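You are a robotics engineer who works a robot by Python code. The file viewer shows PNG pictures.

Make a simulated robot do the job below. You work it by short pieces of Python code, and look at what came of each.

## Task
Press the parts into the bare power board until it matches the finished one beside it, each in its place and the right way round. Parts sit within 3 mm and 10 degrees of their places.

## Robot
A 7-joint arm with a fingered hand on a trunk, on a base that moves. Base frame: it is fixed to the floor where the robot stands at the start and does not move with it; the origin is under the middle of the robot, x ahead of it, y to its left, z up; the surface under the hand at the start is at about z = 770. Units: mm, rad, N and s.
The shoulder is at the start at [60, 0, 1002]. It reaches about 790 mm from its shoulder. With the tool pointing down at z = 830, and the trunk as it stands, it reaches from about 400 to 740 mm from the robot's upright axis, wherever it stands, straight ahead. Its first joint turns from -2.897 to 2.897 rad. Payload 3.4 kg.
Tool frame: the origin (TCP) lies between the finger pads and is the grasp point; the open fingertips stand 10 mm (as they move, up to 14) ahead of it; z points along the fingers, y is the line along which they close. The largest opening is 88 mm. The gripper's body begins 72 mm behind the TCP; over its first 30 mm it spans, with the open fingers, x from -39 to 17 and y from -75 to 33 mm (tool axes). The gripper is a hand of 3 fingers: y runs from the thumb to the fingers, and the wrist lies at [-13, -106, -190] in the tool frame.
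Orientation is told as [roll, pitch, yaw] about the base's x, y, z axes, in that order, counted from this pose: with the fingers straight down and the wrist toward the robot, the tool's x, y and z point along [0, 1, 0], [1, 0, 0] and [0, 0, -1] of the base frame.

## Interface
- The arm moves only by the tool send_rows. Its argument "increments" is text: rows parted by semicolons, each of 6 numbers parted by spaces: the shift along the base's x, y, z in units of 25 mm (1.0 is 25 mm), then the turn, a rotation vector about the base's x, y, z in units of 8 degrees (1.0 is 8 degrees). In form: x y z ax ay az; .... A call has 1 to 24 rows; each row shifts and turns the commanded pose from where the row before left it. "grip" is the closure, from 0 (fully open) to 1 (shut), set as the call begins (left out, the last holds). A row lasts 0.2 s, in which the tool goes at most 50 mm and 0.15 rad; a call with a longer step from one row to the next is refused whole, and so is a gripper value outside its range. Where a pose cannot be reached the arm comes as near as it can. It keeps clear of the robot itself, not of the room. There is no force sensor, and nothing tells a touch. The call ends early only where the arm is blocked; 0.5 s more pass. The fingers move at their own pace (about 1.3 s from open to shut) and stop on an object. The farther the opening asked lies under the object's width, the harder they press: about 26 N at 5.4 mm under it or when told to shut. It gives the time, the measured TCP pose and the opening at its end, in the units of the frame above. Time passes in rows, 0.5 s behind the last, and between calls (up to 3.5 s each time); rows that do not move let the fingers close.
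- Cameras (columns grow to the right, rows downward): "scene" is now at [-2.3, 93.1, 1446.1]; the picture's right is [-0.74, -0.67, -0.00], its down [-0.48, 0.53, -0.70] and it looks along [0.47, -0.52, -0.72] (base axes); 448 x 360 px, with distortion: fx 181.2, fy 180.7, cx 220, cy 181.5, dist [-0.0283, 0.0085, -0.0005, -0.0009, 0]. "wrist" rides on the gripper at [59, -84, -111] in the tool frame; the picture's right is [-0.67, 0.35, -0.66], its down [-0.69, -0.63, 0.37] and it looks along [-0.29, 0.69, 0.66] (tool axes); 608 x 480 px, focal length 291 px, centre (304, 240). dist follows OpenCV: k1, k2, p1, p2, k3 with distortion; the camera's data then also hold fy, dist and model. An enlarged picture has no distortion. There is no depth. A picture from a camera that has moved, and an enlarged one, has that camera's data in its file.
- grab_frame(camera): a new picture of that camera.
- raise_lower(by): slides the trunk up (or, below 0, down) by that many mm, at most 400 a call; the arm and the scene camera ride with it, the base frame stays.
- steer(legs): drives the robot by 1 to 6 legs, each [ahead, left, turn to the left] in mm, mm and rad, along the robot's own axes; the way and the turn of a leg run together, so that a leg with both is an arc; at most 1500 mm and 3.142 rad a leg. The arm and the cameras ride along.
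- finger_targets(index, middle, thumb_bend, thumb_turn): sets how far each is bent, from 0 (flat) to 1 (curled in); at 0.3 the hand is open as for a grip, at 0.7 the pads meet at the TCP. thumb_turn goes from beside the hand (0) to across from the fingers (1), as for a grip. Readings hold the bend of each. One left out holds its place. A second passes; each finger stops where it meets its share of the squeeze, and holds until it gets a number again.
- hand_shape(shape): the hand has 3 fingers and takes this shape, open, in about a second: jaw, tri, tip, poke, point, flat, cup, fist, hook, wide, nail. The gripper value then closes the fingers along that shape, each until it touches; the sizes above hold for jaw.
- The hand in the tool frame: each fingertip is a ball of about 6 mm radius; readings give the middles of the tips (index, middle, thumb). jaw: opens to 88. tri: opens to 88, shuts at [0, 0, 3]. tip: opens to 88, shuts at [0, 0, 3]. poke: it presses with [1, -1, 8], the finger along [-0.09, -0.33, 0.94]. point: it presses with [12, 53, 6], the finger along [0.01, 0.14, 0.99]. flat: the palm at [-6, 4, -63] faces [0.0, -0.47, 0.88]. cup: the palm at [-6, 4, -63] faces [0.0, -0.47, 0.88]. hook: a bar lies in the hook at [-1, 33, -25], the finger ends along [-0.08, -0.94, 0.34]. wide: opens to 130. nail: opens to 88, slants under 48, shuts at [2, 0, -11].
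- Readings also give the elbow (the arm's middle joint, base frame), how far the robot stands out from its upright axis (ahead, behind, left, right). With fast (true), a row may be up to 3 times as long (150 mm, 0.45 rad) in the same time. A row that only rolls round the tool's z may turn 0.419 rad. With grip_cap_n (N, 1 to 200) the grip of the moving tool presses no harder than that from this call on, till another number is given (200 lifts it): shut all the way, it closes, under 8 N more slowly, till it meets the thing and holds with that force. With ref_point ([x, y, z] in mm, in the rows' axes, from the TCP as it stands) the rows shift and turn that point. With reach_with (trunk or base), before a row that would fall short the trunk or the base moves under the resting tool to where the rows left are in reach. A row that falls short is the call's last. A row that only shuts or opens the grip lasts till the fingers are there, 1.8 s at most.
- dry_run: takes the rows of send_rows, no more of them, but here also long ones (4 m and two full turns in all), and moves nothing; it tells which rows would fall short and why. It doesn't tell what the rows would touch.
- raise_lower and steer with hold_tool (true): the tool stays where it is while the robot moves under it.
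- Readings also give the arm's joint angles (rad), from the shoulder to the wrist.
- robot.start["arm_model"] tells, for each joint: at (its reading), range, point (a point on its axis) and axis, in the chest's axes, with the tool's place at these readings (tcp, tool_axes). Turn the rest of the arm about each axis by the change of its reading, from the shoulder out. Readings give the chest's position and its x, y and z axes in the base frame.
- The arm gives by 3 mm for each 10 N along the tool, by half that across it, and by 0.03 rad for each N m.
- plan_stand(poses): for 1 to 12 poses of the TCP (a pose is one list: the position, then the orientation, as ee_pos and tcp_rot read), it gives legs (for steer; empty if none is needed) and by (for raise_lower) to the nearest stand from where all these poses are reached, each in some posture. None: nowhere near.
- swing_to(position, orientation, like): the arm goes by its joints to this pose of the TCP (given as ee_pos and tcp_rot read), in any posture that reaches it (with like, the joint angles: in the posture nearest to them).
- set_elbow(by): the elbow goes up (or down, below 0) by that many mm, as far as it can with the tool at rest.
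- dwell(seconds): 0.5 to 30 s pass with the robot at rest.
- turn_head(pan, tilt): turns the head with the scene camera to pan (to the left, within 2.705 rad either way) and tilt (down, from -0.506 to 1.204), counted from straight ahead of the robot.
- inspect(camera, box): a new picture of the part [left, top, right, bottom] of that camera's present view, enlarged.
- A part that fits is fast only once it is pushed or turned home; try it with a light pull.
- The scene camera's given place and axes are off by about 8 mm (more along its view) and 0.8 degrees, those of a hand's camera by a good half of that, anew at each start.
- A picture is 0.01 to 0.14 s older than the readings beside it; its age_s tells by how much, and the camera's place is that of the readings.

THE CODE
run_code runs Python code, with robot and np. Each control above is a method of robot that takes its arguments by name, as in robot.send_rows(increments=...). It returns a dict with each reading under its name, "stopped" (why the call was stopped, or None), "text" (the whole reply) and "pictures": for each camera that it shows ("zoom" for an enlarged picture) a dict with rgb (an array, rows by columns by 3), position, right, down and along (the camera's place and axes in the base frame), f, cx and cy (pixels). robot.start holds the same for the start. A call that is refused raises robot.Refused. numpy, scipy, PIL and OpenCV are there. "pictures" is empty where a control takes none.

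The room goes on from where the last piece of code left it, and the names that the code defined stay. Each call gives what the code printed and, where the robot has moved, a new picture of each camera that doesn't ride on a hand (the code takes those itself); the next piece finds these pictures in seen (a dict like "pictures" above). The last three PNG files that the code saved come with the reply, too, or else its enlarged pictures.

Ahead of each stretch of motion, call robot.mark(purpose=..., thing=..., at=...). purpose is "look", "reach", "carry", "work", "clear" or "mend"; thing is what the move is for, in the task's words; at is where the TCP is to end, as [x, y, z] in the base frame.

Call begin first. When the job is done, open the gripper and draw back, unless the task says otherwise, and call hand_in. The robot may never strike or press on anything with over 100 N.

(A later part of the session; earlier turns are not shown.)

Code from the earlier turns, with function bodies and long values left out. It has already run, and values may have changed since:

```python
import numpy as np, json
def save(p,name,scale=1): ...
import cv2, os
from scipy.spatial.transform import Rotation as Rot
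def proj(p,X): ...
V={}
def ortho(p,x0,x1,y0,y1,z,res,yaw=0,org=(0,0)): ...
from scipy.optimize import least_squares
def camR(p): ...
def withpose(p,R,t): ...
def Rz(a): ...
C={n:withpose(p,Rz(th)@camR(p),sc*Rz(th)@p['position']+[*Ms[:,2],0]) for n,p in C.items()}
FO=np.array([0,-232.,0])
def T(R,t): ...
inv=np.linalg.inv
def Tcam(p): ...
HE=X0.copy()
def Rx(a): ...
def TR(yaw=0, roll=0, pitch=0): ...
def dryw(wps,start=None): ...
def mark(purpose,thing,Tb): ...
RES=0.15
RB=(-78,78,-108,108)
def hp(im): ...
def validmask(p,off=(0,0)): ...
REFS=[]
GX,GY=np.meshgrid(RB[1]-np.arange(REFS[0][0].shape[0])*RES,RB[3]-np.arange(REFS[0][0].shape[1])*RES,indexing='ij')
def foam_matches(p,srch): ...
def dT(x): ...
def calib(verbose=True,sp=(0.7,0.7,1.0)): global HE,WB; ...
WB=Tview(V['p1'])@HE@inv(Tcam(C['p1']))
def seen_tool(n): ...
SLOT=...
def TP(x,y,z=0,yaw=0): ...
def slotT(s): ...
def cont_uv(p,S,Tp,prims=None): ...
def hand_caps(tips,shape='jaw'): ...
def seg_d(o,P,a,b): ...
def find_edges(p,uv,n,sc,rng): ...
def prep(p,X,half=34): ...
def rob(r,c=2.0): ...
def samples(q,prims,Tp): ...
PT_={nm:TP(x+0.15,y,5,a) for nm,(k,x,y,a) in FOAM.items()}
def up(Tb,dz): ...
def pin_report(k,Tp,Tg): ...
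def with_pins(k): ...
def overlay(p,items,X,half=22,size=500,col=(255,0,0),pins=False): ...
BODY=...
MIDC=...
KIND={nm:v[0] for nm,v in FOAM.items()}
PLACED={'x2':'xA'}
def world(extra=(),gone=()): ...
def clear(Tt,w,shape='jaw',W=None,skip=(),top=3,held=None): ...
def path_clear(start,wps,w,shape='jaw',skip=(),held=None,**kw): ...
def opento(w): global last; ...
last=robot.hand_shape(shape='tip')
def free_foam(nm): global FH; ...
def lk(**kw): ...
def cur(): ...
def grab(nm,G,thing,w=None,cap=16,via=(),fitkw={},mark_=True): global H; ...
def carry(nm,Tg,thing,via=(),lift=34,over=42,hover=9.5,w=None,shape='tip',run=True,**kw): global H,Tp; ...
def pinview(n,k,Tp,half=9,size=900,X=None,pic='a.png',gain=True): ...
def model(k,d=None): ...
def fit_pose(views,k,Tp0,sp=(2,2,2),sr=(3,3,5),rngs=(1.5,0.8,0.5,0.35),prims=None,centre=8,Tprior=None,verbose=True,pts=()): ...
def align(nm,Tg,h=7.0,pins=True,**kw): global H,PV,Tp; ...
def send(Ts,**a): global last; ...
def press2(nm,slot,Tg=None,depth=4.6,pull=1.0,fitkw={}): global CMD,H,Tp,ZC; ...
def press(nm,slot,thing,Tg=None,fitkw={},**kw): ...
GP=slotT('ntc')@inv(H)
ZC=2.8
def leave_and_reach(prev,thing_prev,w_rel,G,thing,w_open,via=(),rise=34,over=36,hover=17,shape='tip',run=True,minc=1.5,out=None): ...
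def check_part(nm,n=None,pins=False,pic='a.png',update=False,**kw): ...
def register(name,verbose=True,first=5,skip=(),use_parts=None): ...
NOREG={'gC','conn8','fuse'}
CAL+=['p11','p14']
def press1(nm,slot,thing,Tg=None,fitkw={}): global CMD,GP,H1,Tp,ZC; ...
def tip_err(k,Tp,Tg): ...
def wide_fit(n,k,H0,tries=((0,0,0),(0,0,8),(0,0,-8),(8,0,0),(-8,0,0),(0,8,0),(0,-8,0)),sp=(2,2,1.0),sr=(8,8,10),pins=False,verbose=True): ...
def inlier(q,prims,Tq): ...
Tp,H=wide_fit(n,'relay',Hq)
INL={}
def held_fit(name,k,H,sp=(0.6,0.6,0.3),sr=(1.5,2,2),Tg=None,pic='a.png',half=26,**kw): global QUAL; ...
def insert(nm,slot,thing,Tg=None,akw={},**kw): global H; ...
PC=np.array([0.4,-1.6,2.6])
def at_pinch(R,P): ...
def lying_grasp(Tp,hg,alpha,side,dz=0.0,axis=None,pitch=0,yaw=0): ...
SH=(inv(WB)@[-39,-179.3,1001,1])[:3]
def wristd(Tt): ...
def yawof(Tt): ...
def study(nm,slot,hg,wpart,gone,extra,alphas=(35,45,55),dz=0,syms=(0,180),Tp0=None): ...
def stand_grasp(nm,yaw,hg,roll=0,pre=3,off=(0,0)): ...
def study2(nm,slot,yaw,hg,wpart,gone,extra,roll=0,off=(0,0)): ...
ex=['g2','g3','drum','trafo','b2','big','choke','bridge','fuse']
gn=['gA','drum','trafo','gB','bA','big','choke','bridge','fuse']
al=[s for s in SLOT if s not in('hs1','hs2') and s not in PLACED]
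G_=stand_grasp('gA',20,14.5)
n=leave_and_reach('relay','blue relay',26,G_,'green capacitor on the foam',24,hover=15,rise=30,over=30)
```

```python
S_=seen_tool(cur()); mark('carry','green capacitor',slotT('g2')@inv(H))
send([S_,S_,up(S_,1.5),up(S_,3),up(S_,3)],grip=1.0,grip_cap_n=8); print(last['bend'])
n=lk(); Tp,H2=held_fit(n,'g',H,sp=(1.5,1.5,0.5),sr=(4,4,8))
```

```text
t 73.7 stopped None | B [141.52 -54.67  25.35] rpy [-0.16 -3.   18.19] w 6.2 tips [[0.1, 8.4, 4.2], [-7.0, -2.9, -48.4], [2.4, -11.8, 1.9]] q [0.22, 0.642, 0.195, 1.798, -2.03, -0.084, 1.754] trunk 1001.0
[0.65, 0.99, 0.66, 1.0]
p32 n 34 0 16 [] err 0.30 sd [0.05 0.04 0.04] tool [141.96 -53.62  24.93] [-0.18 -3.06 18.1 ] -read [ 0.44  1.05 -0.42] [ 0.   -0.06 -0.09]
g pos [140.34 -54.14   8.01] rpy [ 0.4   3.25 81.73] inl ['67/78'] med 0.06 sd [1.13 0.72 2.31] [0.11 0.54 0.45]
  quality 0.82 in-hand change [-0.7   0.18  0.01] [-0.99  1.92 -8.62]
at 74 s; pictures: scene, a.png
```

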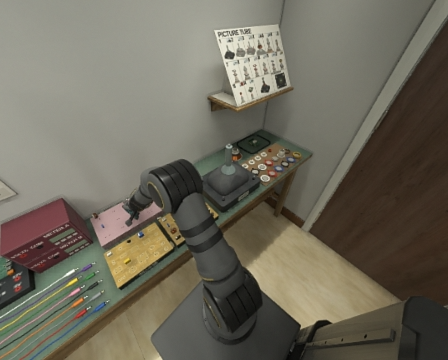

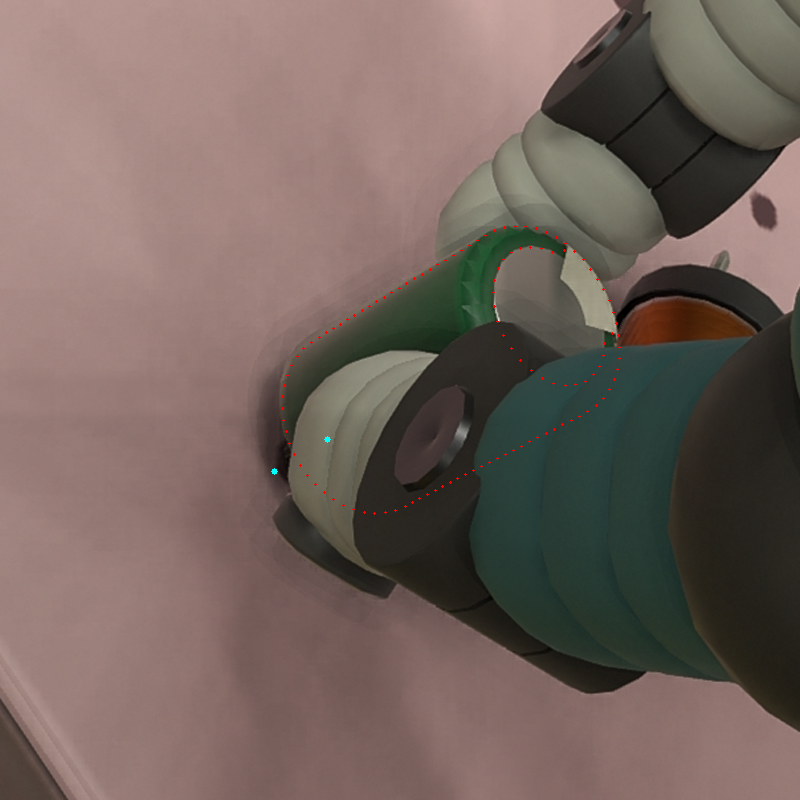

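```python
H=H2
H2=carry('gA',slotT('g2'),'green capacitor',sp=(1,1,0.4),sr=(4,4,8),lift=30,over=36)
print(last['bend'])
if H2 is not None: PV=pinview(cur(),'g',Tp,X=(Tp@[0,0,5,1])[:3],half=18,pic='b.png')
```

```text
clear [(4.9, 'board', 'held'), (10.7, 'foam', 'held'), (13.3, 'drum', 'held'), (27.6, 'relay', 'held')]
every row is in reach
t 77.9 stopped None | B [ -6.72 -88.43  25.2 ] rpy [  2.77  -4.81 -63.91] w 6.0 tips [[0.5, 8.1, 3.6], [-7.3, -1.3, -49.1], [1.2, -10.6, 3.0]] q [-0.801, 0.476, -0.513, 2.189, -0.869, 0.686, 2.318] trunk 1000.8
p33 n 322 54 0 [] err 0.09 sd [0.03 0.02 0.02] tool [ -7.55 -89.6   25.77] [  2.8   -4.93 -63.94] -read [-0.82 -1.16  0.57] [-0.1  -0.08 -0.03]
g pos [ -6.96 -88.09   8.8 ] rpy [-0.9  -1.51  5.16] inl ['65/81'] med 0.05 sd [1.01 0.52 2.41] [0.09 0.38 0.35]
  quality 0.77 in-hand change [ 0.29  0.09 -0.02] [-0.85 -1.31  5.27]
  pin tips minus holes [[-1.04, -2.18, 2.76], [-0.55, -2.16, 2.85]]
[0.67, 1.0, 0.66, 1.0]
at 78 s; pictures: scene, a.png, b.png
```

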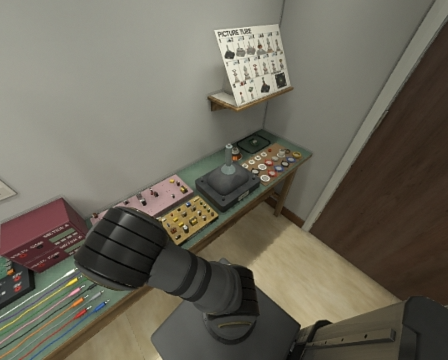

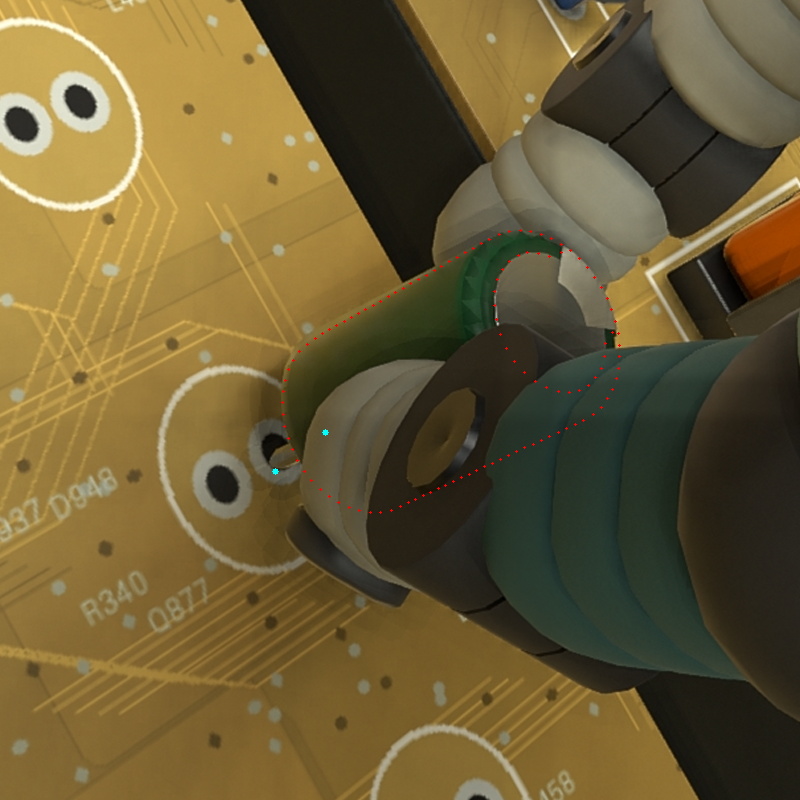

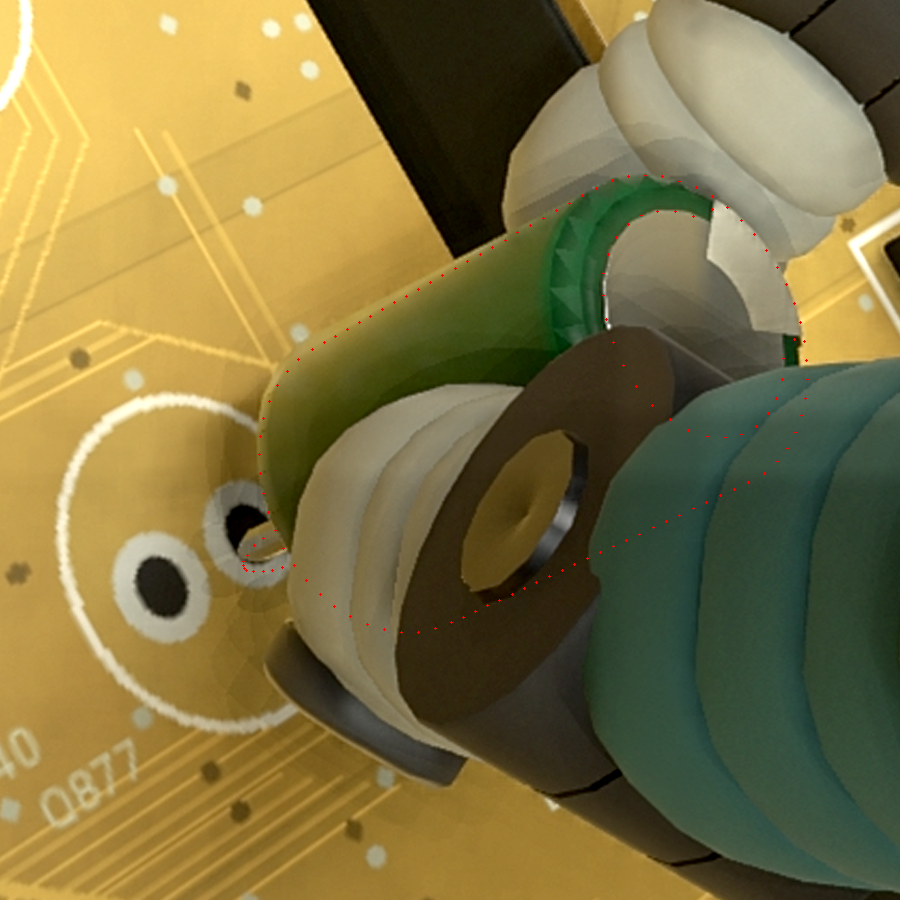

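```python
Tp,H=held_fit(cur(),'g',H2,sp=(1,1,0.2),sr=(3,3,4),Tg=slotT('g2'),pic=None,pts=[(PV,[0,2.75,-6],np.array([238,556.]),0.08)],rngs=(0.5,0.35))
CAL+=['p22','p30','p33']
Sx=seen_tool(cur()); calib(); H=inv(seen_tool(cur()))@Tp
INL['g']=0.75
H2=align('gA',slotT('g2'),h=7.2,prims=with_pins('g'))
```

```text
g pos [ -6.51 -87.92   8.82] rpy [-0.61 -2.83  5.98] inl ['64/82'] med 0.08 sd [0.43 0.35 2.06] [0.06 0.2  0.19]
  quality 0.76 in-hand change [0.46 0.12 0.01] [ 0.32 -1.33  0.81]
  pin tips minus holes [[-0.5, -1.97, 2.8], [0.07, -1.94, 2.86]]
HE [  54.75  -85.97 -103.7 ] [ 0.13  0.06 -0.02] WB [347.39 -95.29 769.78] [   0.12    0.11 -112.47] rms [0.61 0.57 0.54 1.12 1.07 1.03]
t 78.9 stopped None | B [ -5.14 -88.05  24.73] rpy [  0.52  -3.39 -69.59] w 7.0 tips [[0.5, 8.1, 3.6], [-7.3, -1.3, -49.1], [1.2, -11.2, 1.6]] q [-0.735, 0.511, -0.463, 2.098, -0.726, 0.773, 2.232] trunk 1000.8
p34 n 316 65 0 [] err 0.10 sd [0.03 0.02 0.02] tool [ -5.99 -87.5   24.45] [  0.59  -3.39 -69.53] -read [-0.85  0.54 -0.28] [ 0.02 -0.07  0.06]
g pos [ -5.54 -86.58   7.64] rpy [ 0.08 -0.06  0.28] inl ['71/95'] med 0.04 sd [0.47 0.33 0.58] [0.06 0.18 0.16]
  quality 0.75 in-hand change [-0.08 -0.21  0.1 ] [0.03 0.18 0.06]
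  pin tips minus holes [[0.45, -0.57, 1.65], [0.48, -0.57, 1.64]]
at 79 s; pictures: scene, a.png
```

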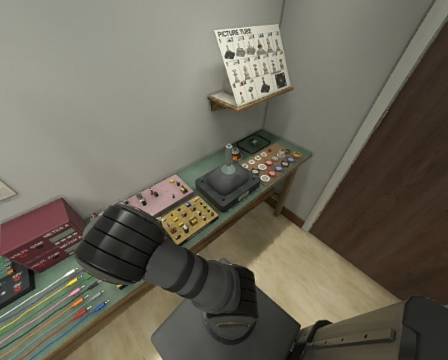

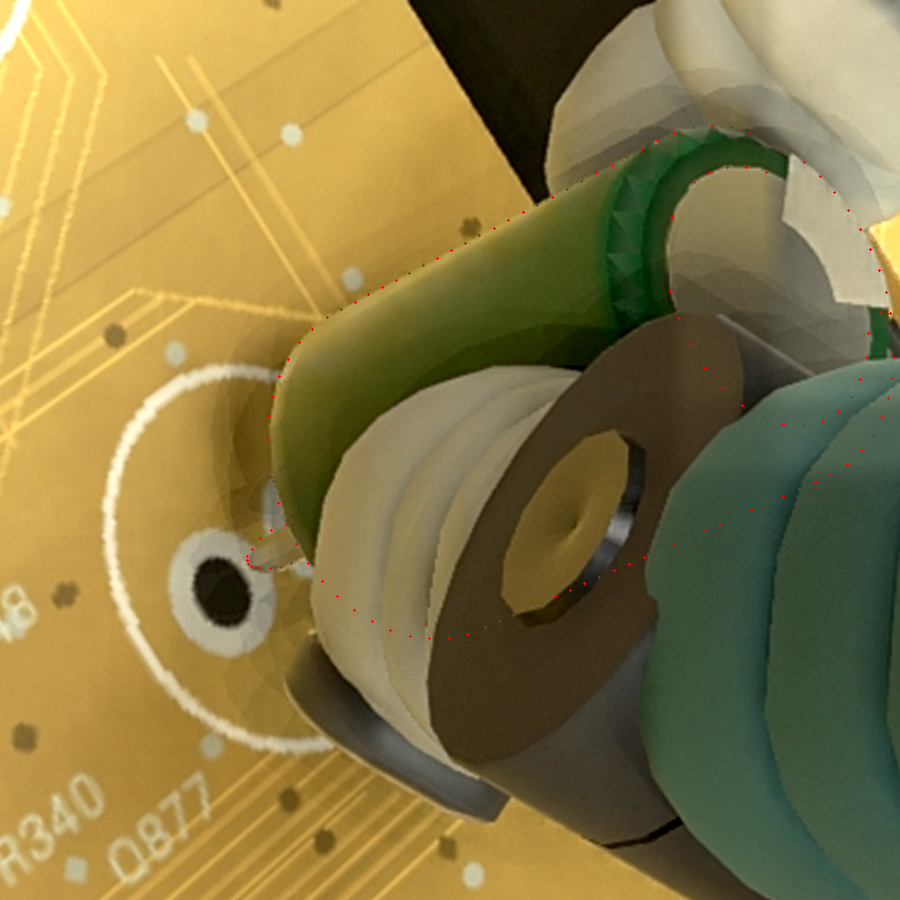

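```python
H=H2
print(press('gA','g2','green capacitor',pull=0.6,fitkw=dict(sr=(2,2,6))))
```

```text
t 80.3 stopped None | B [ -5.89 -86.72  21.23] rpy [  0.35  -3.79 -70.05] w 5.3 tips [[0.5, 8.1, 3.6], [-7.3, -1.3, -49.1], [1.3, -12.4, 3.1]] q [-0.737, 0.531, -0.459, 2.089, -0.719, 0.777, 2.239] trunk 1000.8
p35 n 312 43 0 [] err 0.06 sd [0.03 0.02 0.02] tool [ -6.36 -86.56  20.74] [  0.4   -3.63 -69.96] -read [-0.47  0.16 -0.49] [0.16 0.   0.09]
g pos [ -6.06 -85.73   4.51] rpy [-0.73 -0.43  0.36] inl ['66/87'] med 0.03 sd [0.85 0.41 2.07] [0.08 0.35 0.37]
  quality 0.75 in-hand change [-0.12 -0.    0.58] [-0.52 -0.46  0.52]
  pin tips minus holes [[-0.03, 0.19, -1.53], [0.01, 0.19, -1.46]]
t 82.0 stopped None | B [ -5.33 -86.36  16.23] rpy [  0.35  -3.62 -70.05] w 5.4 tips [[0.5, 8.1, 3.6], [-7.3, -1.3, -49.1], [0.5, -10.9, 3.6]] q [-0.735, 0.543, -0.457, 2.086, -0.717, 0.768, 2.244] trunk 1000.6
p36 n 308 44 0 [] err 0.06 sd [0.03 0.02 0.02] tool [ -6.17 -86.55  16.79] [  0.32  -3.61 -69.95] -read [-0.84 -0.19  0.56] [-0.    0.03  0.1 ]
g pos [ -5.47 -85.24  -0.33] rpy [ 0.57 -1.54  1.32] inl ['54/90'] med 0.11 sd [0.82 0.47 2.98] [0.1  0.36 0.38]
p36 inl 0.68 pos [ -5.27 -83.86   1.31] rpy [-0.41 -1.46  2.22] change [0.63 1.85 0.78] [ 0.35 -1.14  1.84]
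  took the wide fit
  quality 0.68 in-hand change [0.63 1.85 0.78] [ 0.35 -1.14  1.84]
  pin tips minus holes [[0.78, 2.1, -4.71], [0.99, 2.11, -4.67]]
SEAT [0.73 2.14 1.31] [-0.38 -1.47  2.22] hand below command 0.62
False
at 82 s; pictures: scene, a.png
```

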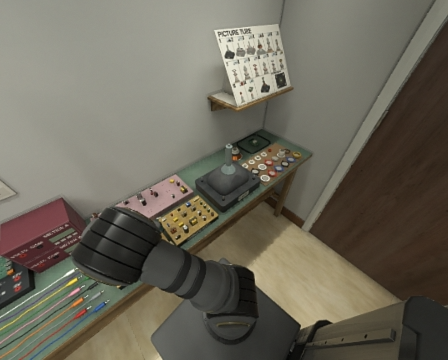

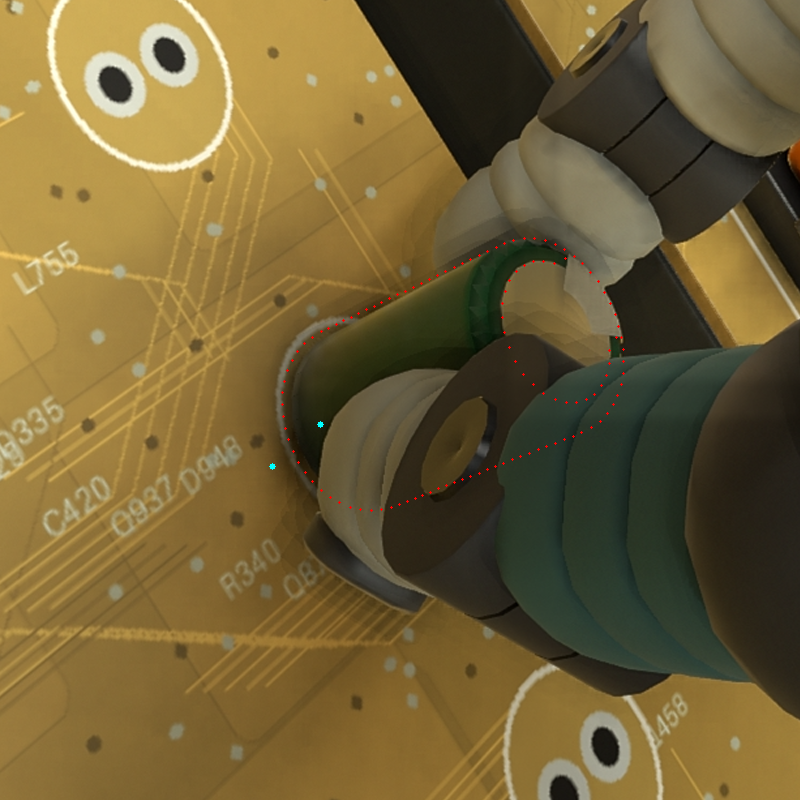

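```python
ZMIN=[-99]
_samples0=samples
def samples(q,prims,Tp):
    S=_samples0(q,prims,Tp); return S[S[:,6]>ZMIN[0]]
def seat_fit(n,k,Tg,z0=0.0,pic='a.png',views=None,verbose=True):
    ZMIN[0]=0.45*max(pr['v'][:,2].max() for pr in model(k) if 'v' in pr)
    try:
        vs=views or [C[n+'z']]; best=None
        for z in(z0,z0+1.3):
            Tq=fit_pose(vs,k,up(Tg,z),Tprior=Tg,sp=(0.25,0.25,2.5),sr=(1,1,4),rngs=(1.0,0.6,0.35),centre=0,verbose=False)
            ql=inlier(prep(vs[0],(Tq@[0,0,8,1])[:3]),model(k),Tq)
            if best is None or ql>best[0]+0.03: best=(ql,Tq)
    finally: ZMIN[0]=-99
    ql,Tq=best; e=inv(Tg)@Tq
    if verbose: print('SEAT',k,e[:3,3],Rot.from_matrix(e[:3,:3]).as_rotvec(degrees=True),'quality %.2f'%ql)
    if pic: save(overlay(vs[0],[(k,Tq)],(Tq@[0,0,6,1])[:3],half=24,size=800),pic)
    return Tq,ql
def press2(nm,slot,Tg=None,depth=4.6,pull=0.7,fitkw={}):
    global Tp,H,CMD,ZC
    k=KIND[nm]; Tg=slotT(slot) if Tg is None else Tg
    send([up(GP,z) for z in (ZC,(2*ZC-depth)/3,(ZC-2*depth)/3,-depth,-depth,-depth,-1.5,pull)]); ZC=pull; CMD=up(GP,pull); n=lk(k=2)
    Tp,ql=seat_fit(n,k,Tg); e=inv(Tg)@Tp; H=inv(seen_tool(n))@Tp
    print('hand below command',(CMD-seen_tool(n))[2,3].round(2))
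    PT_[nm]=Tp
    if abs(e[2,3])<0.6 and ql>0.6 and slot: PLACED[slot]=nm; PT_[nm]=Tg.copy(); return True
    return False
Tq,ql=seat_fit(cur(),'g',slotT('g2'))
```

```text
SEAT g [-0.    0.02 -0.45] [-0.54  0.05 -0.05] quality 0.65
at 82 s; pictures: a.png
```

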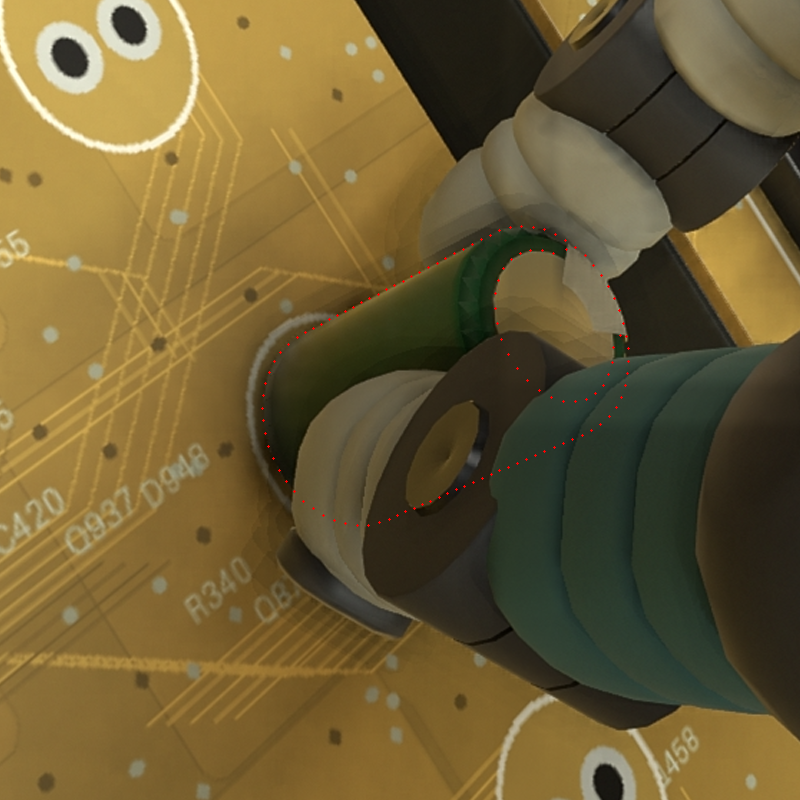

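```python
PLACED['g2']='gA'; PT_['gA']=slotT('g2')
G_=lying_grasp(PT_['drum'],9.5,47,'up',dz=0.9)
print(clear(G_,25,'tip',skip=('drum',)))
n=leave_and_reach('gA','green capacitor',23,G_,'drum inductor lying on the foam',26,hover=15,rise=32,over=34)
if n:
    NOREG.add('drum'); Tq=check_part('drum',pic='c.png',pins=True,sr=(3,3,5),update=True); print(Tq)
    save(C[n],'b.png',0.7)
```

```text
[(0.6, 'foam', 'tdist'), (20.1, 'big', 'imid'), (29.1, 'relay', 'adapter')]
release [(20.2, 'fin', 'itip'), (24.0, 'F_choke', 'imid'), (27.9, 'F_mov', 'imid')] path [(10.1, 'drum', 'tdist'), (15.6, 'foam', 'tdist'), (16.2, 'board', 'tdist'), (19.9, 'big', 'imid')] every row is in reach
t 83.5 stopped None | B [ -5.98 -86.83  18.23] rpy [  0.29  -3.68 -69.82] w 22.0 tips [[0.5, 18.0, 3.7], [-7.3, -4.2, -41.4], [0.2, -19.2, 2.5]] q [-0.737, 0.541, -0.457, 2.087, -0.719, 0.77, 2.243] trunk 1000.8
t 86.0 stopped None | B [160.64 -71.43  28.05] rpy [ 46.53  -0.01 -75.78] w 22.0 tips [[0.5, 18.0, 3.7], [-6.7, -3.5, -39.9], [0.2, -19.2, 2.5]] q [-1.058, 1.162, -1.03, 1.871, -0.665, 0.058, 3.03] trunk 1001.7
p37 n 26 8 13 [] err 0.24 sd [0.07 0.03 0.04] tool [160.68 -70.13  28.82] [ 46.48   0.24 -75.69] -read [0.04 1.31 0.77] [0.22 0.11 0.09]
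drum pos [171.66 -66.52  11.97] rpy [ 89.48 -64.47 -75.76] inl ['73/78'] med 0.05 sd [0.97 0.61 1.83] [0.25 0.47 0.18]
[[  0.11  -0.21  -0.97 171.66]
 [ -0.42   0.88  -0.24 -66.52]
 [  0.9    0.43   0.    11.97]
 [  0.     0.     0.     1.  ]]
at 86 s; pictures: scene, c.png, b.png
```

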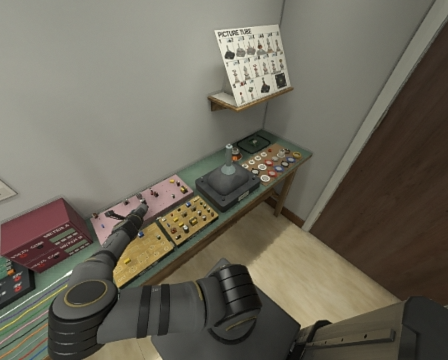

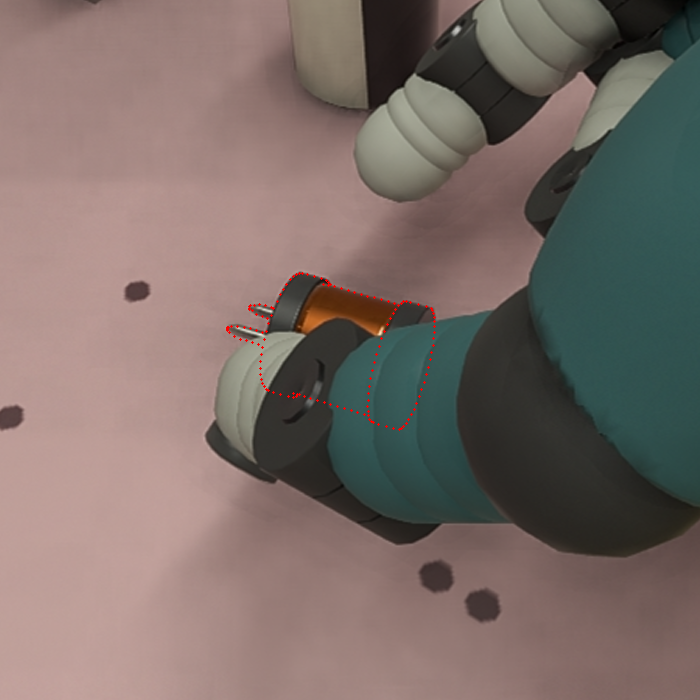

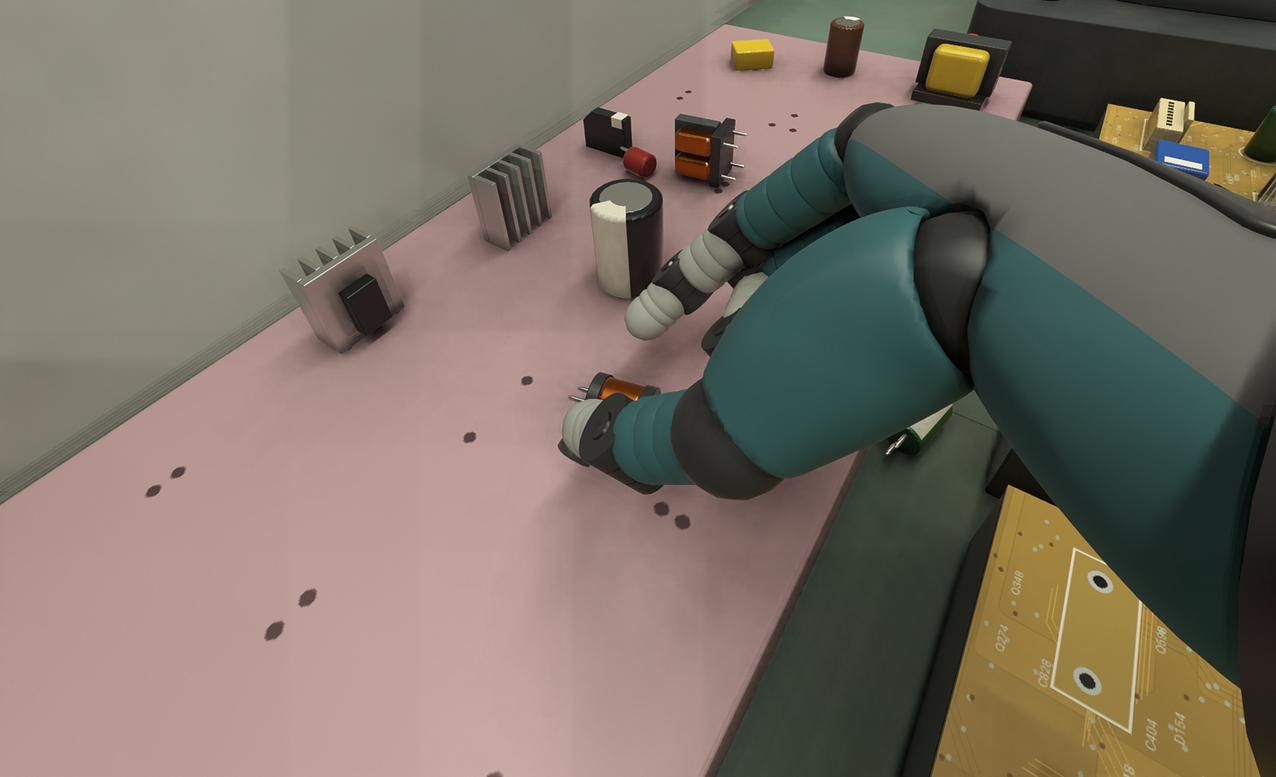

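```python
CAL+=['p37']; calib()
KEEP={}
KEEP['p37']=dict(C['p37'])
G_=lying_grasp(PT_['drum'],9.5,47,'up',dz=0.9)
print(dryw([G_],start=seen_tool(cur())))
grab('drum',G_,'drum inductor lying on the foam',cap=8,fitkw=dict(sp=(1,1.5,1),sr=(5,5,12),prims=with_pins('drum')))
print(last['bend'])
```

```text
HE [  54.75  -86.08 -103.45] [0.15 0.04 0.1 ] WB [347.17 -95.42 769.44] [  -0.14    0.37 -114.54] rms [0.64 0.57 0.56 1.28 1.1  1.  ]
every row is in reach
t 87.1 stopped None | B [163.29 -70.89  15.41] rpy [ 47.23  -0.17 -76.17] w 22.2 tips [[0.5, 18.0, 3.7], [-6.7, -3.5, -39.9], [1.4, -19.1, 2.9]] q [-1.066, 1.239, -1.035, 1.854, -0.586, 0.04, 3.03] trunk 1001.7
t 88.2 stopped None | B [163.21 -71.    15.11] rpy [ 47.23  -0.17 -76.17] w 8.4 tips [[1.8, 8.5, 2.5], [-6.6, -3.3, -41.0], [0.8, -10.7, 3.1]] q [-1.066, 1.239, -1.033, 1.854, -0.588, 0.04, 3.03] trunk 1001.7
p38 n 19 11 13 [] err 0.21 sd [0.06 0.02 0.04] tool [161.21 -71.18  14.51] [ 47.21  -0.02 -76.13] -read [-1.99 -0.18 -0.6 ] [0.13 0.06 0.04]
drum pos [171.07 -66.8   13.05] rpy [ 89.43 -56.28 -74.45] inl ['75/98'] med 0.05 sd [0.83 0.44 1.57] [0.23 0.67 0.23]
  part in tool [ 6.15 -1.89  8.78] u [-0.68  0.02 -0.74] y [ 0.4  -0.83 -0.39]
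[0.66, 0.94, 0.66, 1.0]
at 88 s; pictures: scene, b.png
```

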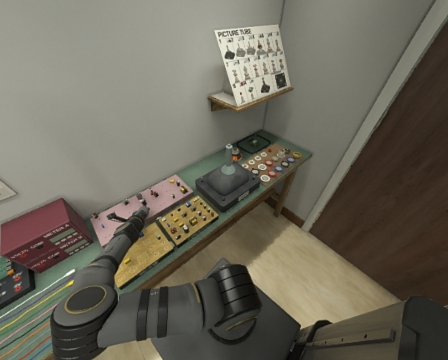

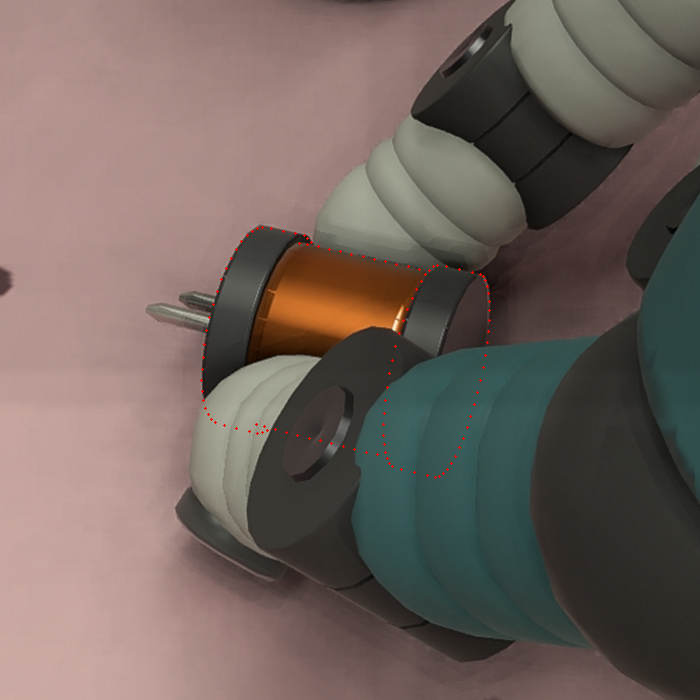

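```python
import inspect as _ins
def fit_pose(views,k,Tp0,sp=(2,2,2),sr=(3,3,5),rngs=(1.5,0.8,0.5,0.35),prims=None,centre=8,Tprior=None,verbose=True,pts=(),extra=None):
    prims=prims or model(k); Cn=T(np.eye(3),[0,0,centre]); Tp=Tp0.copy(); Tprior=Tp0 if Tprior is None else Tprior
    qs=[prep(p,(Tp0@[0,0,centre,1])[:3]) for p in views]
    sig=np.r_[np.radians(sr),sp]
    for rng in ((None,) if pts else ())+tuple(rngs):
        D=[]
        for q,p in (zip(qs,views) if rng else []):
            S=samples(q,prims,Tp); uv,sc=cont_uv(q,S,Tp); nat=p['f']/q['f']*np.mean(sc) if len(S) else 1
            e,ok,w=find_edges(q,uv,S[:,7:9],sc,max(rng,0.9/nat)); w=w*np.sqrt(np.clip(S[:,10]/sc/0.7,0.1,1))*min(1,(nat/5))**0.6; D.append((q,S[ok],e[ok],w[ok],len(S)))
        def mk(x): return Tp@Cn@dT(x)@inv(Cn)
        def f(x,raw=False):
            Tx=mk(x); r=[]
            for q,S,e,w,_ in D:
                uv,sc=cont_uv(q,S,Tx); d=((uv-e)*S[:,7:9]).sum(1)/sc
                r.append(d if raw else w*rob(d/max(0.08,rng*0.15))*0.35)
            if raw: return r
            for q,P,uv,sg in pts:
                W=(Tx@[*P,1])[:3]; r.append((proj(q,W)-uv)/(q['f']/((W-q['position'])@q['along']))/sg)
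            if extra: r.append(np.atleast_1d(extra(Tx)))
            E=inv(Tprior@Cn)@Tx@Cn
            return np.r_[np.concatenate(r),np.r_[Rot.from_matrix(E[:3,:3]).as_rotvec(),E[:3,3]]/sig]
        s=least_squares(f,np.zeros(6),x_scale=[.01]*3+[.1]*3,max_nfev=25); r=f(s.x,True); Tp=mk(s.x)
    sd=np.sqrt(np.diag(inv(s.jac.T@s.jac)))
    if verbose: print(k,'pos',Tp[:3,3],'rpy',Rot.from_matrix(Tp[:3,:3]).as_euler('xyz',degrees=True),'inl',['%d/%d'%((np.abs(x)<0.2).sum(),d[4]) for x,d in zip(r,D)],'med %.2f'%(np.median(np.abs(np.concatenate(r))) if r else 0),'sd',np.degrees(sd[:3]),sd[3:])
    return Tp
def scene_look(X,name=None,k=6):
    """enlarged scene picture round X, registered to the boards"""
    c0=C['s1']; full=robot.grab_frame(camera='scene')['pictures']['scene']
    Tc=inv(WB)@Tcam(full)@SCE; u,v=proj(withpose(full,Tc[:3,:3],Tc[:3,3]),X); w,h=448/k,360/k
    l=float(np.clip(u-w/2,0,448-w)); t=float(np.clip(v-h/2,0,360-h))
    z=robot.inspect(camera='scene',box=[l,t,l+w,t+h])['pictures']['zoom']; q=withpose(z,Tc[:3,:3],Tc[:3,3]); q['wristcam']=False; n=0
    for srch in(4,1.5):
        P,U=board_matches_lo(q,srch); a,b=board_matches_lo(q,srch,FO[:2]); P+=a;U+=b
        a,b=foam_matches(q,2.7); P+=a;U+=b; n=len(P)
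        if n<4: break
        P,U=np.array(P),np.array(U); R_,t_=camR(q),q['position']
        mk=lambda x: withpose(q,Rot.from_rotvec(x[:3]).as_matrix()@R_,t_+x[3:])
        s=least_squares(lambda x:np.r_[((proj(mk(x),P)-U)/0.2).ravel(),x[:3]/0.003,x[3:]/1.5],np.zeros(6),loss='soft_l1',x_scale=[1e-3]*3+[1]*3); q=mk(s.x)
    q['n']=n; print('scene matches',n,'err',np.median(np.linalg.norm(proj(q,P)-U,axis=1)) if n>=4 else None); return q
SCE=inv(inv(WB)@Tcam(V['s1']))@Tcam(C['s1'])
A_=ortho(C['s1'],*RB,0,RES); REFLO=[(hp(A_),np.ones(GX.shape,bool),A_)]
def board_matches_lo(q,srch,off=(0,0)):
    global REFS
    keep=REFS; REFS=[(cv2.GaussianBlur(r[0],(0,0),3),r[1],r[2]) for r in keep[:2]]
    try:
        A=hp(ortho(q,*RB,0,RES,org=off)); vm=validmask(q,off); P=[];U=[]; s=int(srch/RES); Ap=np.pad(A,s); hw=45
        for i in range(hw+4,A.shape[0]-hw-4,60):
            for j in range(hw+4,A.shape[1]-hw-4,60):
                if not vm[i-hw:i+hw+1,j-hw:j+hw+1].all(): continue
                for R_,m,_ in REFS:
                    if m[i-hw:i+hw+1,j-hw:j+hw+1].all(): break
                else: continue
                t=R_[i-hw:i+hw+1,j-hw:j+hw+1]; S=cv2.matchTemplate(Ap[i-hw:i+hw+1+2*s,j-hw:j+hw+1+2*s],t,cv2.TM_CCOEFF_NORMED)
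                a,b=np.unravel_index(S.argmax(),S.shape)
                if S[a,b]<0.72 or a in(0,2*s) or b in(0,2*s): continue
                ca=S[a-1,b]-2*S[a,b]+S[a+1,b]; cb=S[a,b-1]-2*S[a,b]+S[a,b+1]
                if ca>-0.004 or cb>-0.004: continue
                da=a-s+(S[a-1,b]-S[a+1,b])/(2*ca); db=b-s+(S[a,b-1]-S[a,b+1])/(2*cb)
                X=np.array([RB[1]-i*RES+off[0],RB[3]-j*RES+off[1],0]); P.append(X); U.append(proj(q,X-[da*RES,db*RES,0]))
    finally: REFS=keep
    return P,U
n=cur()
Tp=fit_pose([C[n+'z']],'drum',seen_tool(n)@H,sp=(1,1.5,1),sr=(5,5,12),prims=with_pins('drum'),rngs=(0.6,0.35),extra=lambda X:((X@[0,0,8,1])[2]-12.05)/0.15)
qs=scene_look([165,-68,12]); save(overlay(qs,[('drum',Tp)],[165,-68,12],half=40,size=700,pins=True),'a.png')
H=inv(seen_tool(n))@Tp; print(H@[0,0,9.5,1])
for sy in(0,180):
    Tg=slotT('drum')@TP(0,0,0,sy); G=Tg@inv(H); print(sy,yawof(G),wristd(G),clear(G,21,'tip',skip=('drum',)))
carry('drum',slotT('drum'),'drum inductor',lift=36,over=40,run=False)
```

```text
drum pos [171.74 -67.54  12.14] rpy [ 90.4  -51.21 -75.66] inl ['80/89'] med 0.06 sd [0.93 0.42 1.43] [0.06 0.19 0.1 ]
scene matches 77 err 0.05127905506243088
[-0.69 -0.88  2.8   1.  ]
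0 -51 403 [(2.0, 'board', 'tdist'), (9.7, 'gA', 'iprox'), (16.4, 'xA', 'cam')]
180 129 317 [(2.0, 'board', 'tdist'), (8.7, 'F_bridge', 'tprox'), (14.3, 'fin', 'tprox')]
clear [(3.5, 'board', 'held'), (12.8, 'foam', 'held'), (14.9, 'gA', 'held'), (21.7, 'big', 'imid')]
every row is in reach
NOT RUN
at 88 s; pictures: scene, a.png
```

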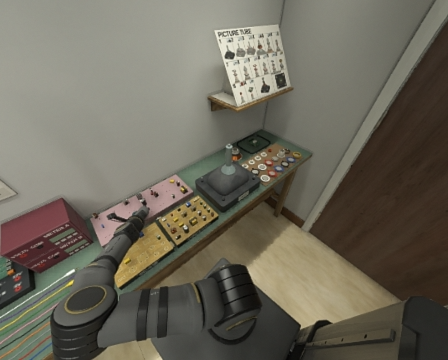

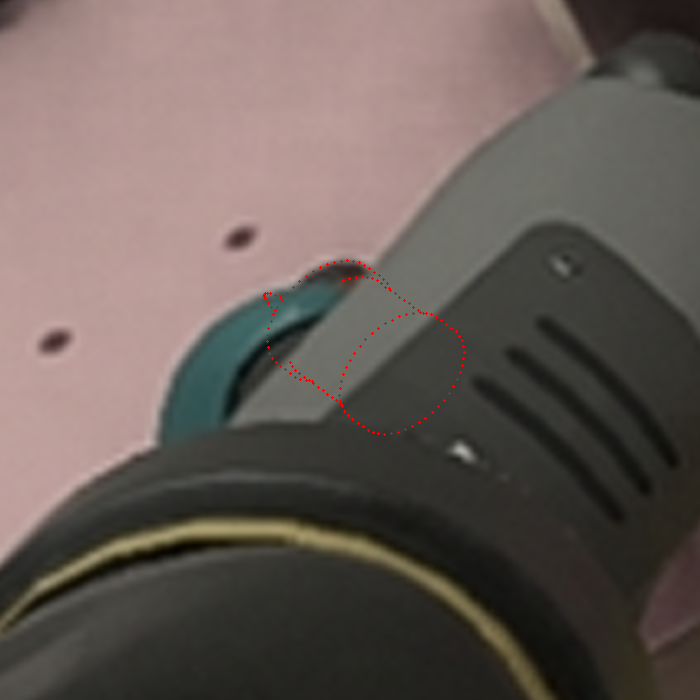

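```python
H2=carry('drum',slotT('drum'),'drum inductor',lift=36,over=40,hover=10,prims=with_pins('drum'),sp=(0.4,0.4,0.4),sr=(4,4,8))
qs=scene_look(Tp[:3,3]); save(overlay(qs,[('drum',Tp)],Tp[:3,3],half=30,size=700,pins=True),'b.png')
print(H2@[0,0,9.5,1])
```

```text
clear [(4.0, 'board', 'held'), (12.8, 'foam', 'held'), (14.9, 'gA', 'held'), (21.7, 'big', 'imid')]
every row is in reach
t 92.1 stopped None | B [-56.87 -84.74  22.82] rpy [-43.35  -1.09 -51.02] w 6.7 tips [[0.6, 9.7, 4.0], [-6.3, -3.2, -45.3], [0.8, -10.7, 3.1]] q [-0.836, 0.787, -0.492, 1.834, -0.478, 1.201, 1.443] trunk 1000.6
p39 n 211 17 0 [] err 0.10 sd [0.02 0.01 0.02] tool [-57.52 -84.15  22.58] [-43.26  -1.14 -51.09] -read [-0.65  0.59 -0.24] [ 0.02 -0.1  -0.07]
drum pos [-59.91 -84.69  11.03] rpy [ 0.8   0.29 -1.05] inl ['87/98'] med 0.04 sd [0.7  0.34 1.41] [0.08 0.35 0.11]
  quality 0.88 in-hand change [ 0.01  0.39 -0.46] [ 1.22  0.34 -1.14]
  pin tips minus holes [[1.11, 1.39, 5.08], [1.0, 1.39, 4.99]]
scene matches 57 err 0.06140296627722448
[-0.25 -0.99  3.02  1.  ]
at 92 s; pictures: scene, a.png, b.png
```

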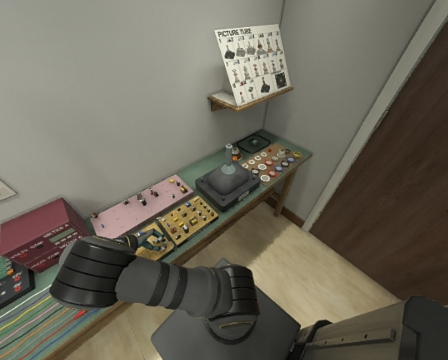

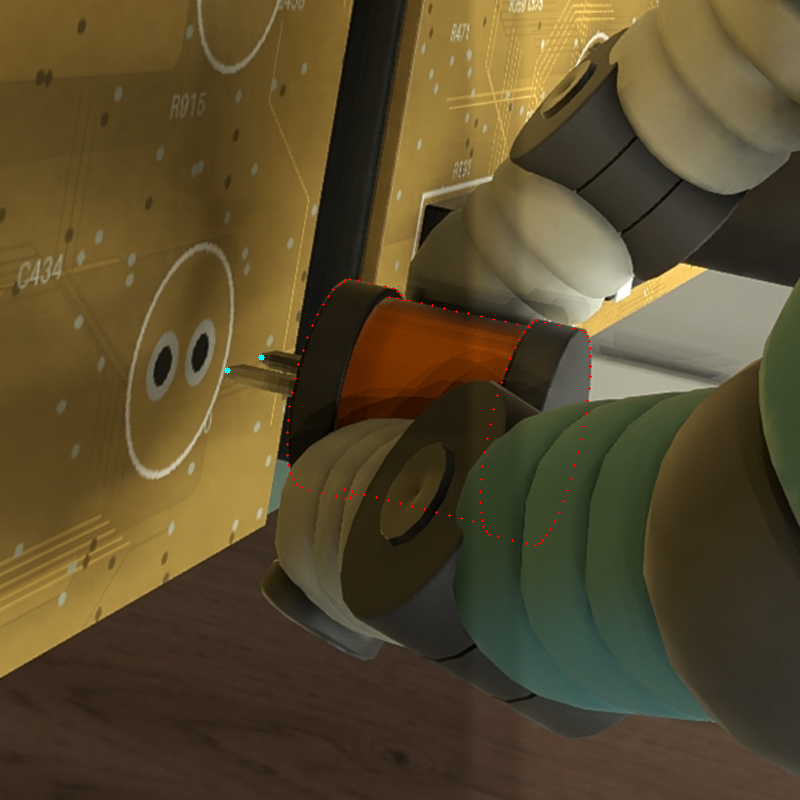

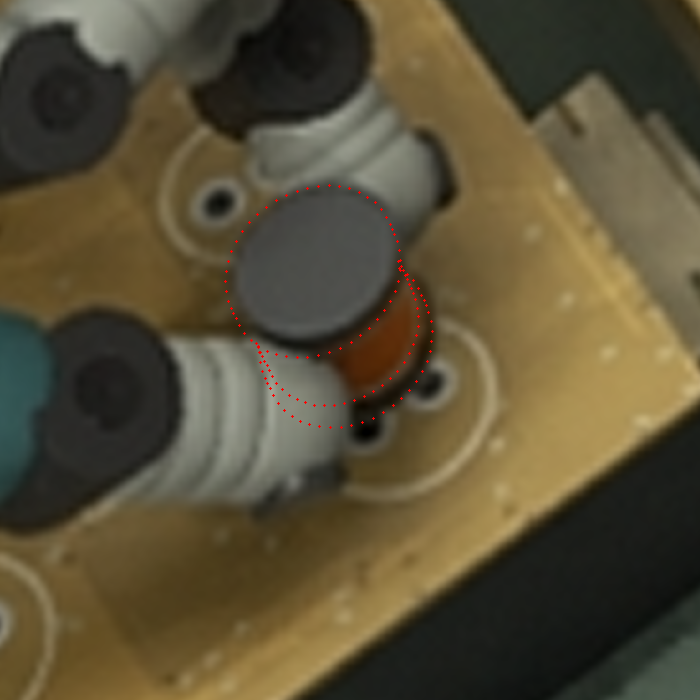

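```python
def hand_mask(p,W,pad=0.8):
    if 'Ttool' in p: Tt=p['Ttool']
    elif 'tips' not in p or not p.get('wristcam',True): return np.zeros(len(W),bool)
    else: Tt=Tcam(p)@inv(HE)
    Pt=(W-Tt[:3,3])@Tt[:3,:3]; o=(p['position']-Tt[:3,3])@Tt[:3,:3]; m=np.zeros(len(W),bool); tp=np.array(p['tips'])
    L=hand_caps(tp)
    if tp[1][2]<-20: L=L[:4]+L[8:]+MIDC
    L=L+[(a,b,r) for n_,a,b,r in BODY if n_ not in('cam','strut') or 'Ttool' in p]
    D=np.linalg.norm(Pt-o,axis=1)
    for a,b,r in L:
        front=(np.linalg.norm(a-o)<D+3)|(np.linalg.norm(b-o)<D+3)
        m|=(seg_d(o,Pt,a,b)<r+pad)&front
    return m
def both_fit(k,Tp0,Tg=None,pic='b.png',**kw):
    n=cur(); qs=scene_look(Tp0[:3,3]); qs['Ttool']=seen_tool(n); qs['tips']=V[n]['tips']
    a=dict(sp=(0.6,0.6,0.6),sr=(2,2,3),rngs=(0.7,0.4),prims=with_pins(k)); a.update(kw)
    Tq=fit_pose([C[n+'z'],qs],k,Tp0,**a)
    if Tg is not None: pin_report(k,Tq,Tg)
    save(overlay(qs,[(k,Tq)],(Tq@[0,0,6,1])[:3],half=28,size=700,pins=True),pic)
    return Tq,inv(seen_tool(n))@Tq
Tp,H=both_fit('drum',Tp,slotT('drum'))
print(insert('drum','drum','drum inductor',akw=dict(prims=with_pins('drum')),fitkw=dict(sr=(2,2,5))))
```

```text
scene matches 57 err 0.06153198981835928
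drum pos [-59.94 -84.77  11.  ] rpy [ 0.81  0.3  -1.2 ] inl ['85/98', '22/85'] med 0.09 sd [0.68 0.34 1.3 ] [0.07 0.31 0.1 ]
  pin tips minus holes [[1.1, 1.32, 5.04], [0.97, 1.32, 4.96]]
ref quality 0.8877551020408163
t 93.0 stopped None | B [-58.31 -84.4   19.82] rpy [-43.12  -1.55 -50.05] w 6.7 tips [[0.6, 9.7, 4.0], [-6.3, -3.2, -45.3], [0.8, -10.7, 3.1]] q [-0.846, 0.792, -0.494, 1.848, -0.49, 1.182, 1.457] trunk 1000.6
p40 n 207 10 0 [] err 0.11 sd [0.02 0.01 0.02] tool [-58.29 -84.6   18.88] [-43.14  -1.65 -50.07] -read [ 0.03 -0.2  -0.95] [-0.09 -0.05 -0.02]
drum pos [-60.75 -85.35   7.36] rpy [ 0.34  0.57 -0.2 ] inl ['88/97'] med 0.05 sd [0.47 0.32 0.56] [0.07 0.26 0.09]
  quality 0.91 in-hand change [-0.14 -0.03  0.08] [-0.16  0.69 -0.02]
  pin tips minus holes [[0.2, 0.68, 1.38], [0.18, 0.68, 1.34]]
t 93.8 stopped None | B [-58.71 -84.45  19.52] rpy [-43.18  -2.41 -49.47] w 6.7 tips [[0.6, 9.7, 4.0], [-6.3, -3.2, -45.3], [0.8, -10.7, 3.1]] q [-0.86, 0.794, -0.497, 1.857, -0.501, 1.176, 1.475] trunk 1000.6
p41 n 207 13 0 [] err 0.10 sd [0.02 0.01 0.02] tool [-58.76 -84.71  18.6 ] [-43.05  -2.5  -49.58] -read [-0.05 -0.26 -0.93] [ 0.01 -0.16 -0.1 ]
drum pos [-60.99 -85.61   7.1 ] rpy [-0.25 -0.49  0.29] inl ['85/96'] med 0.03 sd [0.46 0.31 0.56] [0.07 0.26 0.09]
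  quality 0.89 in-hand change [ 0.1  -0.01  0.04] [ 0.   -0.44  0.  ]
  pin tips minus holes [[0.04, 0.36, 1.09], [0.07, 0.36, 1.12]]
t 95.2 stopped None | B [-57.25 -85.79  13.62] rpy [-43.24  -2.13 -49.93] w 7.4 tips [[1.5, 9.0, 3.3], [-7.2, -2.1, -47.8], [0.5, -10.7, 1.6]] q [-0.848, 0.808, -0.492, 1.847, -0.49, 1.173, 1.47] trunk 1000.6
p42 n 204 2 0 [] err 0.09 sd [0.02 0.01 0.02] tool [-58.44 -85.51  14.2 ] [-43.17  -2.14 -50.04] -read [-1.19  0.28  0.57] [ 0.03 -0.06 -0.1 ]
drum pos [-60.98 -86.29   2.8 ] rpy [0.13 0.15 0.08] inl ['31/67'] med 0.06 sd [1.53 0.84 4.96] [0.1  0.39 0.18]
p42 inl 0.92 pos [-60.9  -85.84   4.73] rpy [0.26 0.25 1.46] change [-0.16  0.51  2.01] [0.31 0.42 1.62]
  took the wide fit
  quality 0.92 in-hand change [-0.16  0.51  2.01] [0.31 0.42 1.62]
  pin tips minus holes [[-0.01, 0.18, -1.26], [0.15, 0.18, -1.29]]
DID NOT ENTER [0.1  0.16 4.73]
False
at 95 s; pictures: scene, b.png, a.png
```

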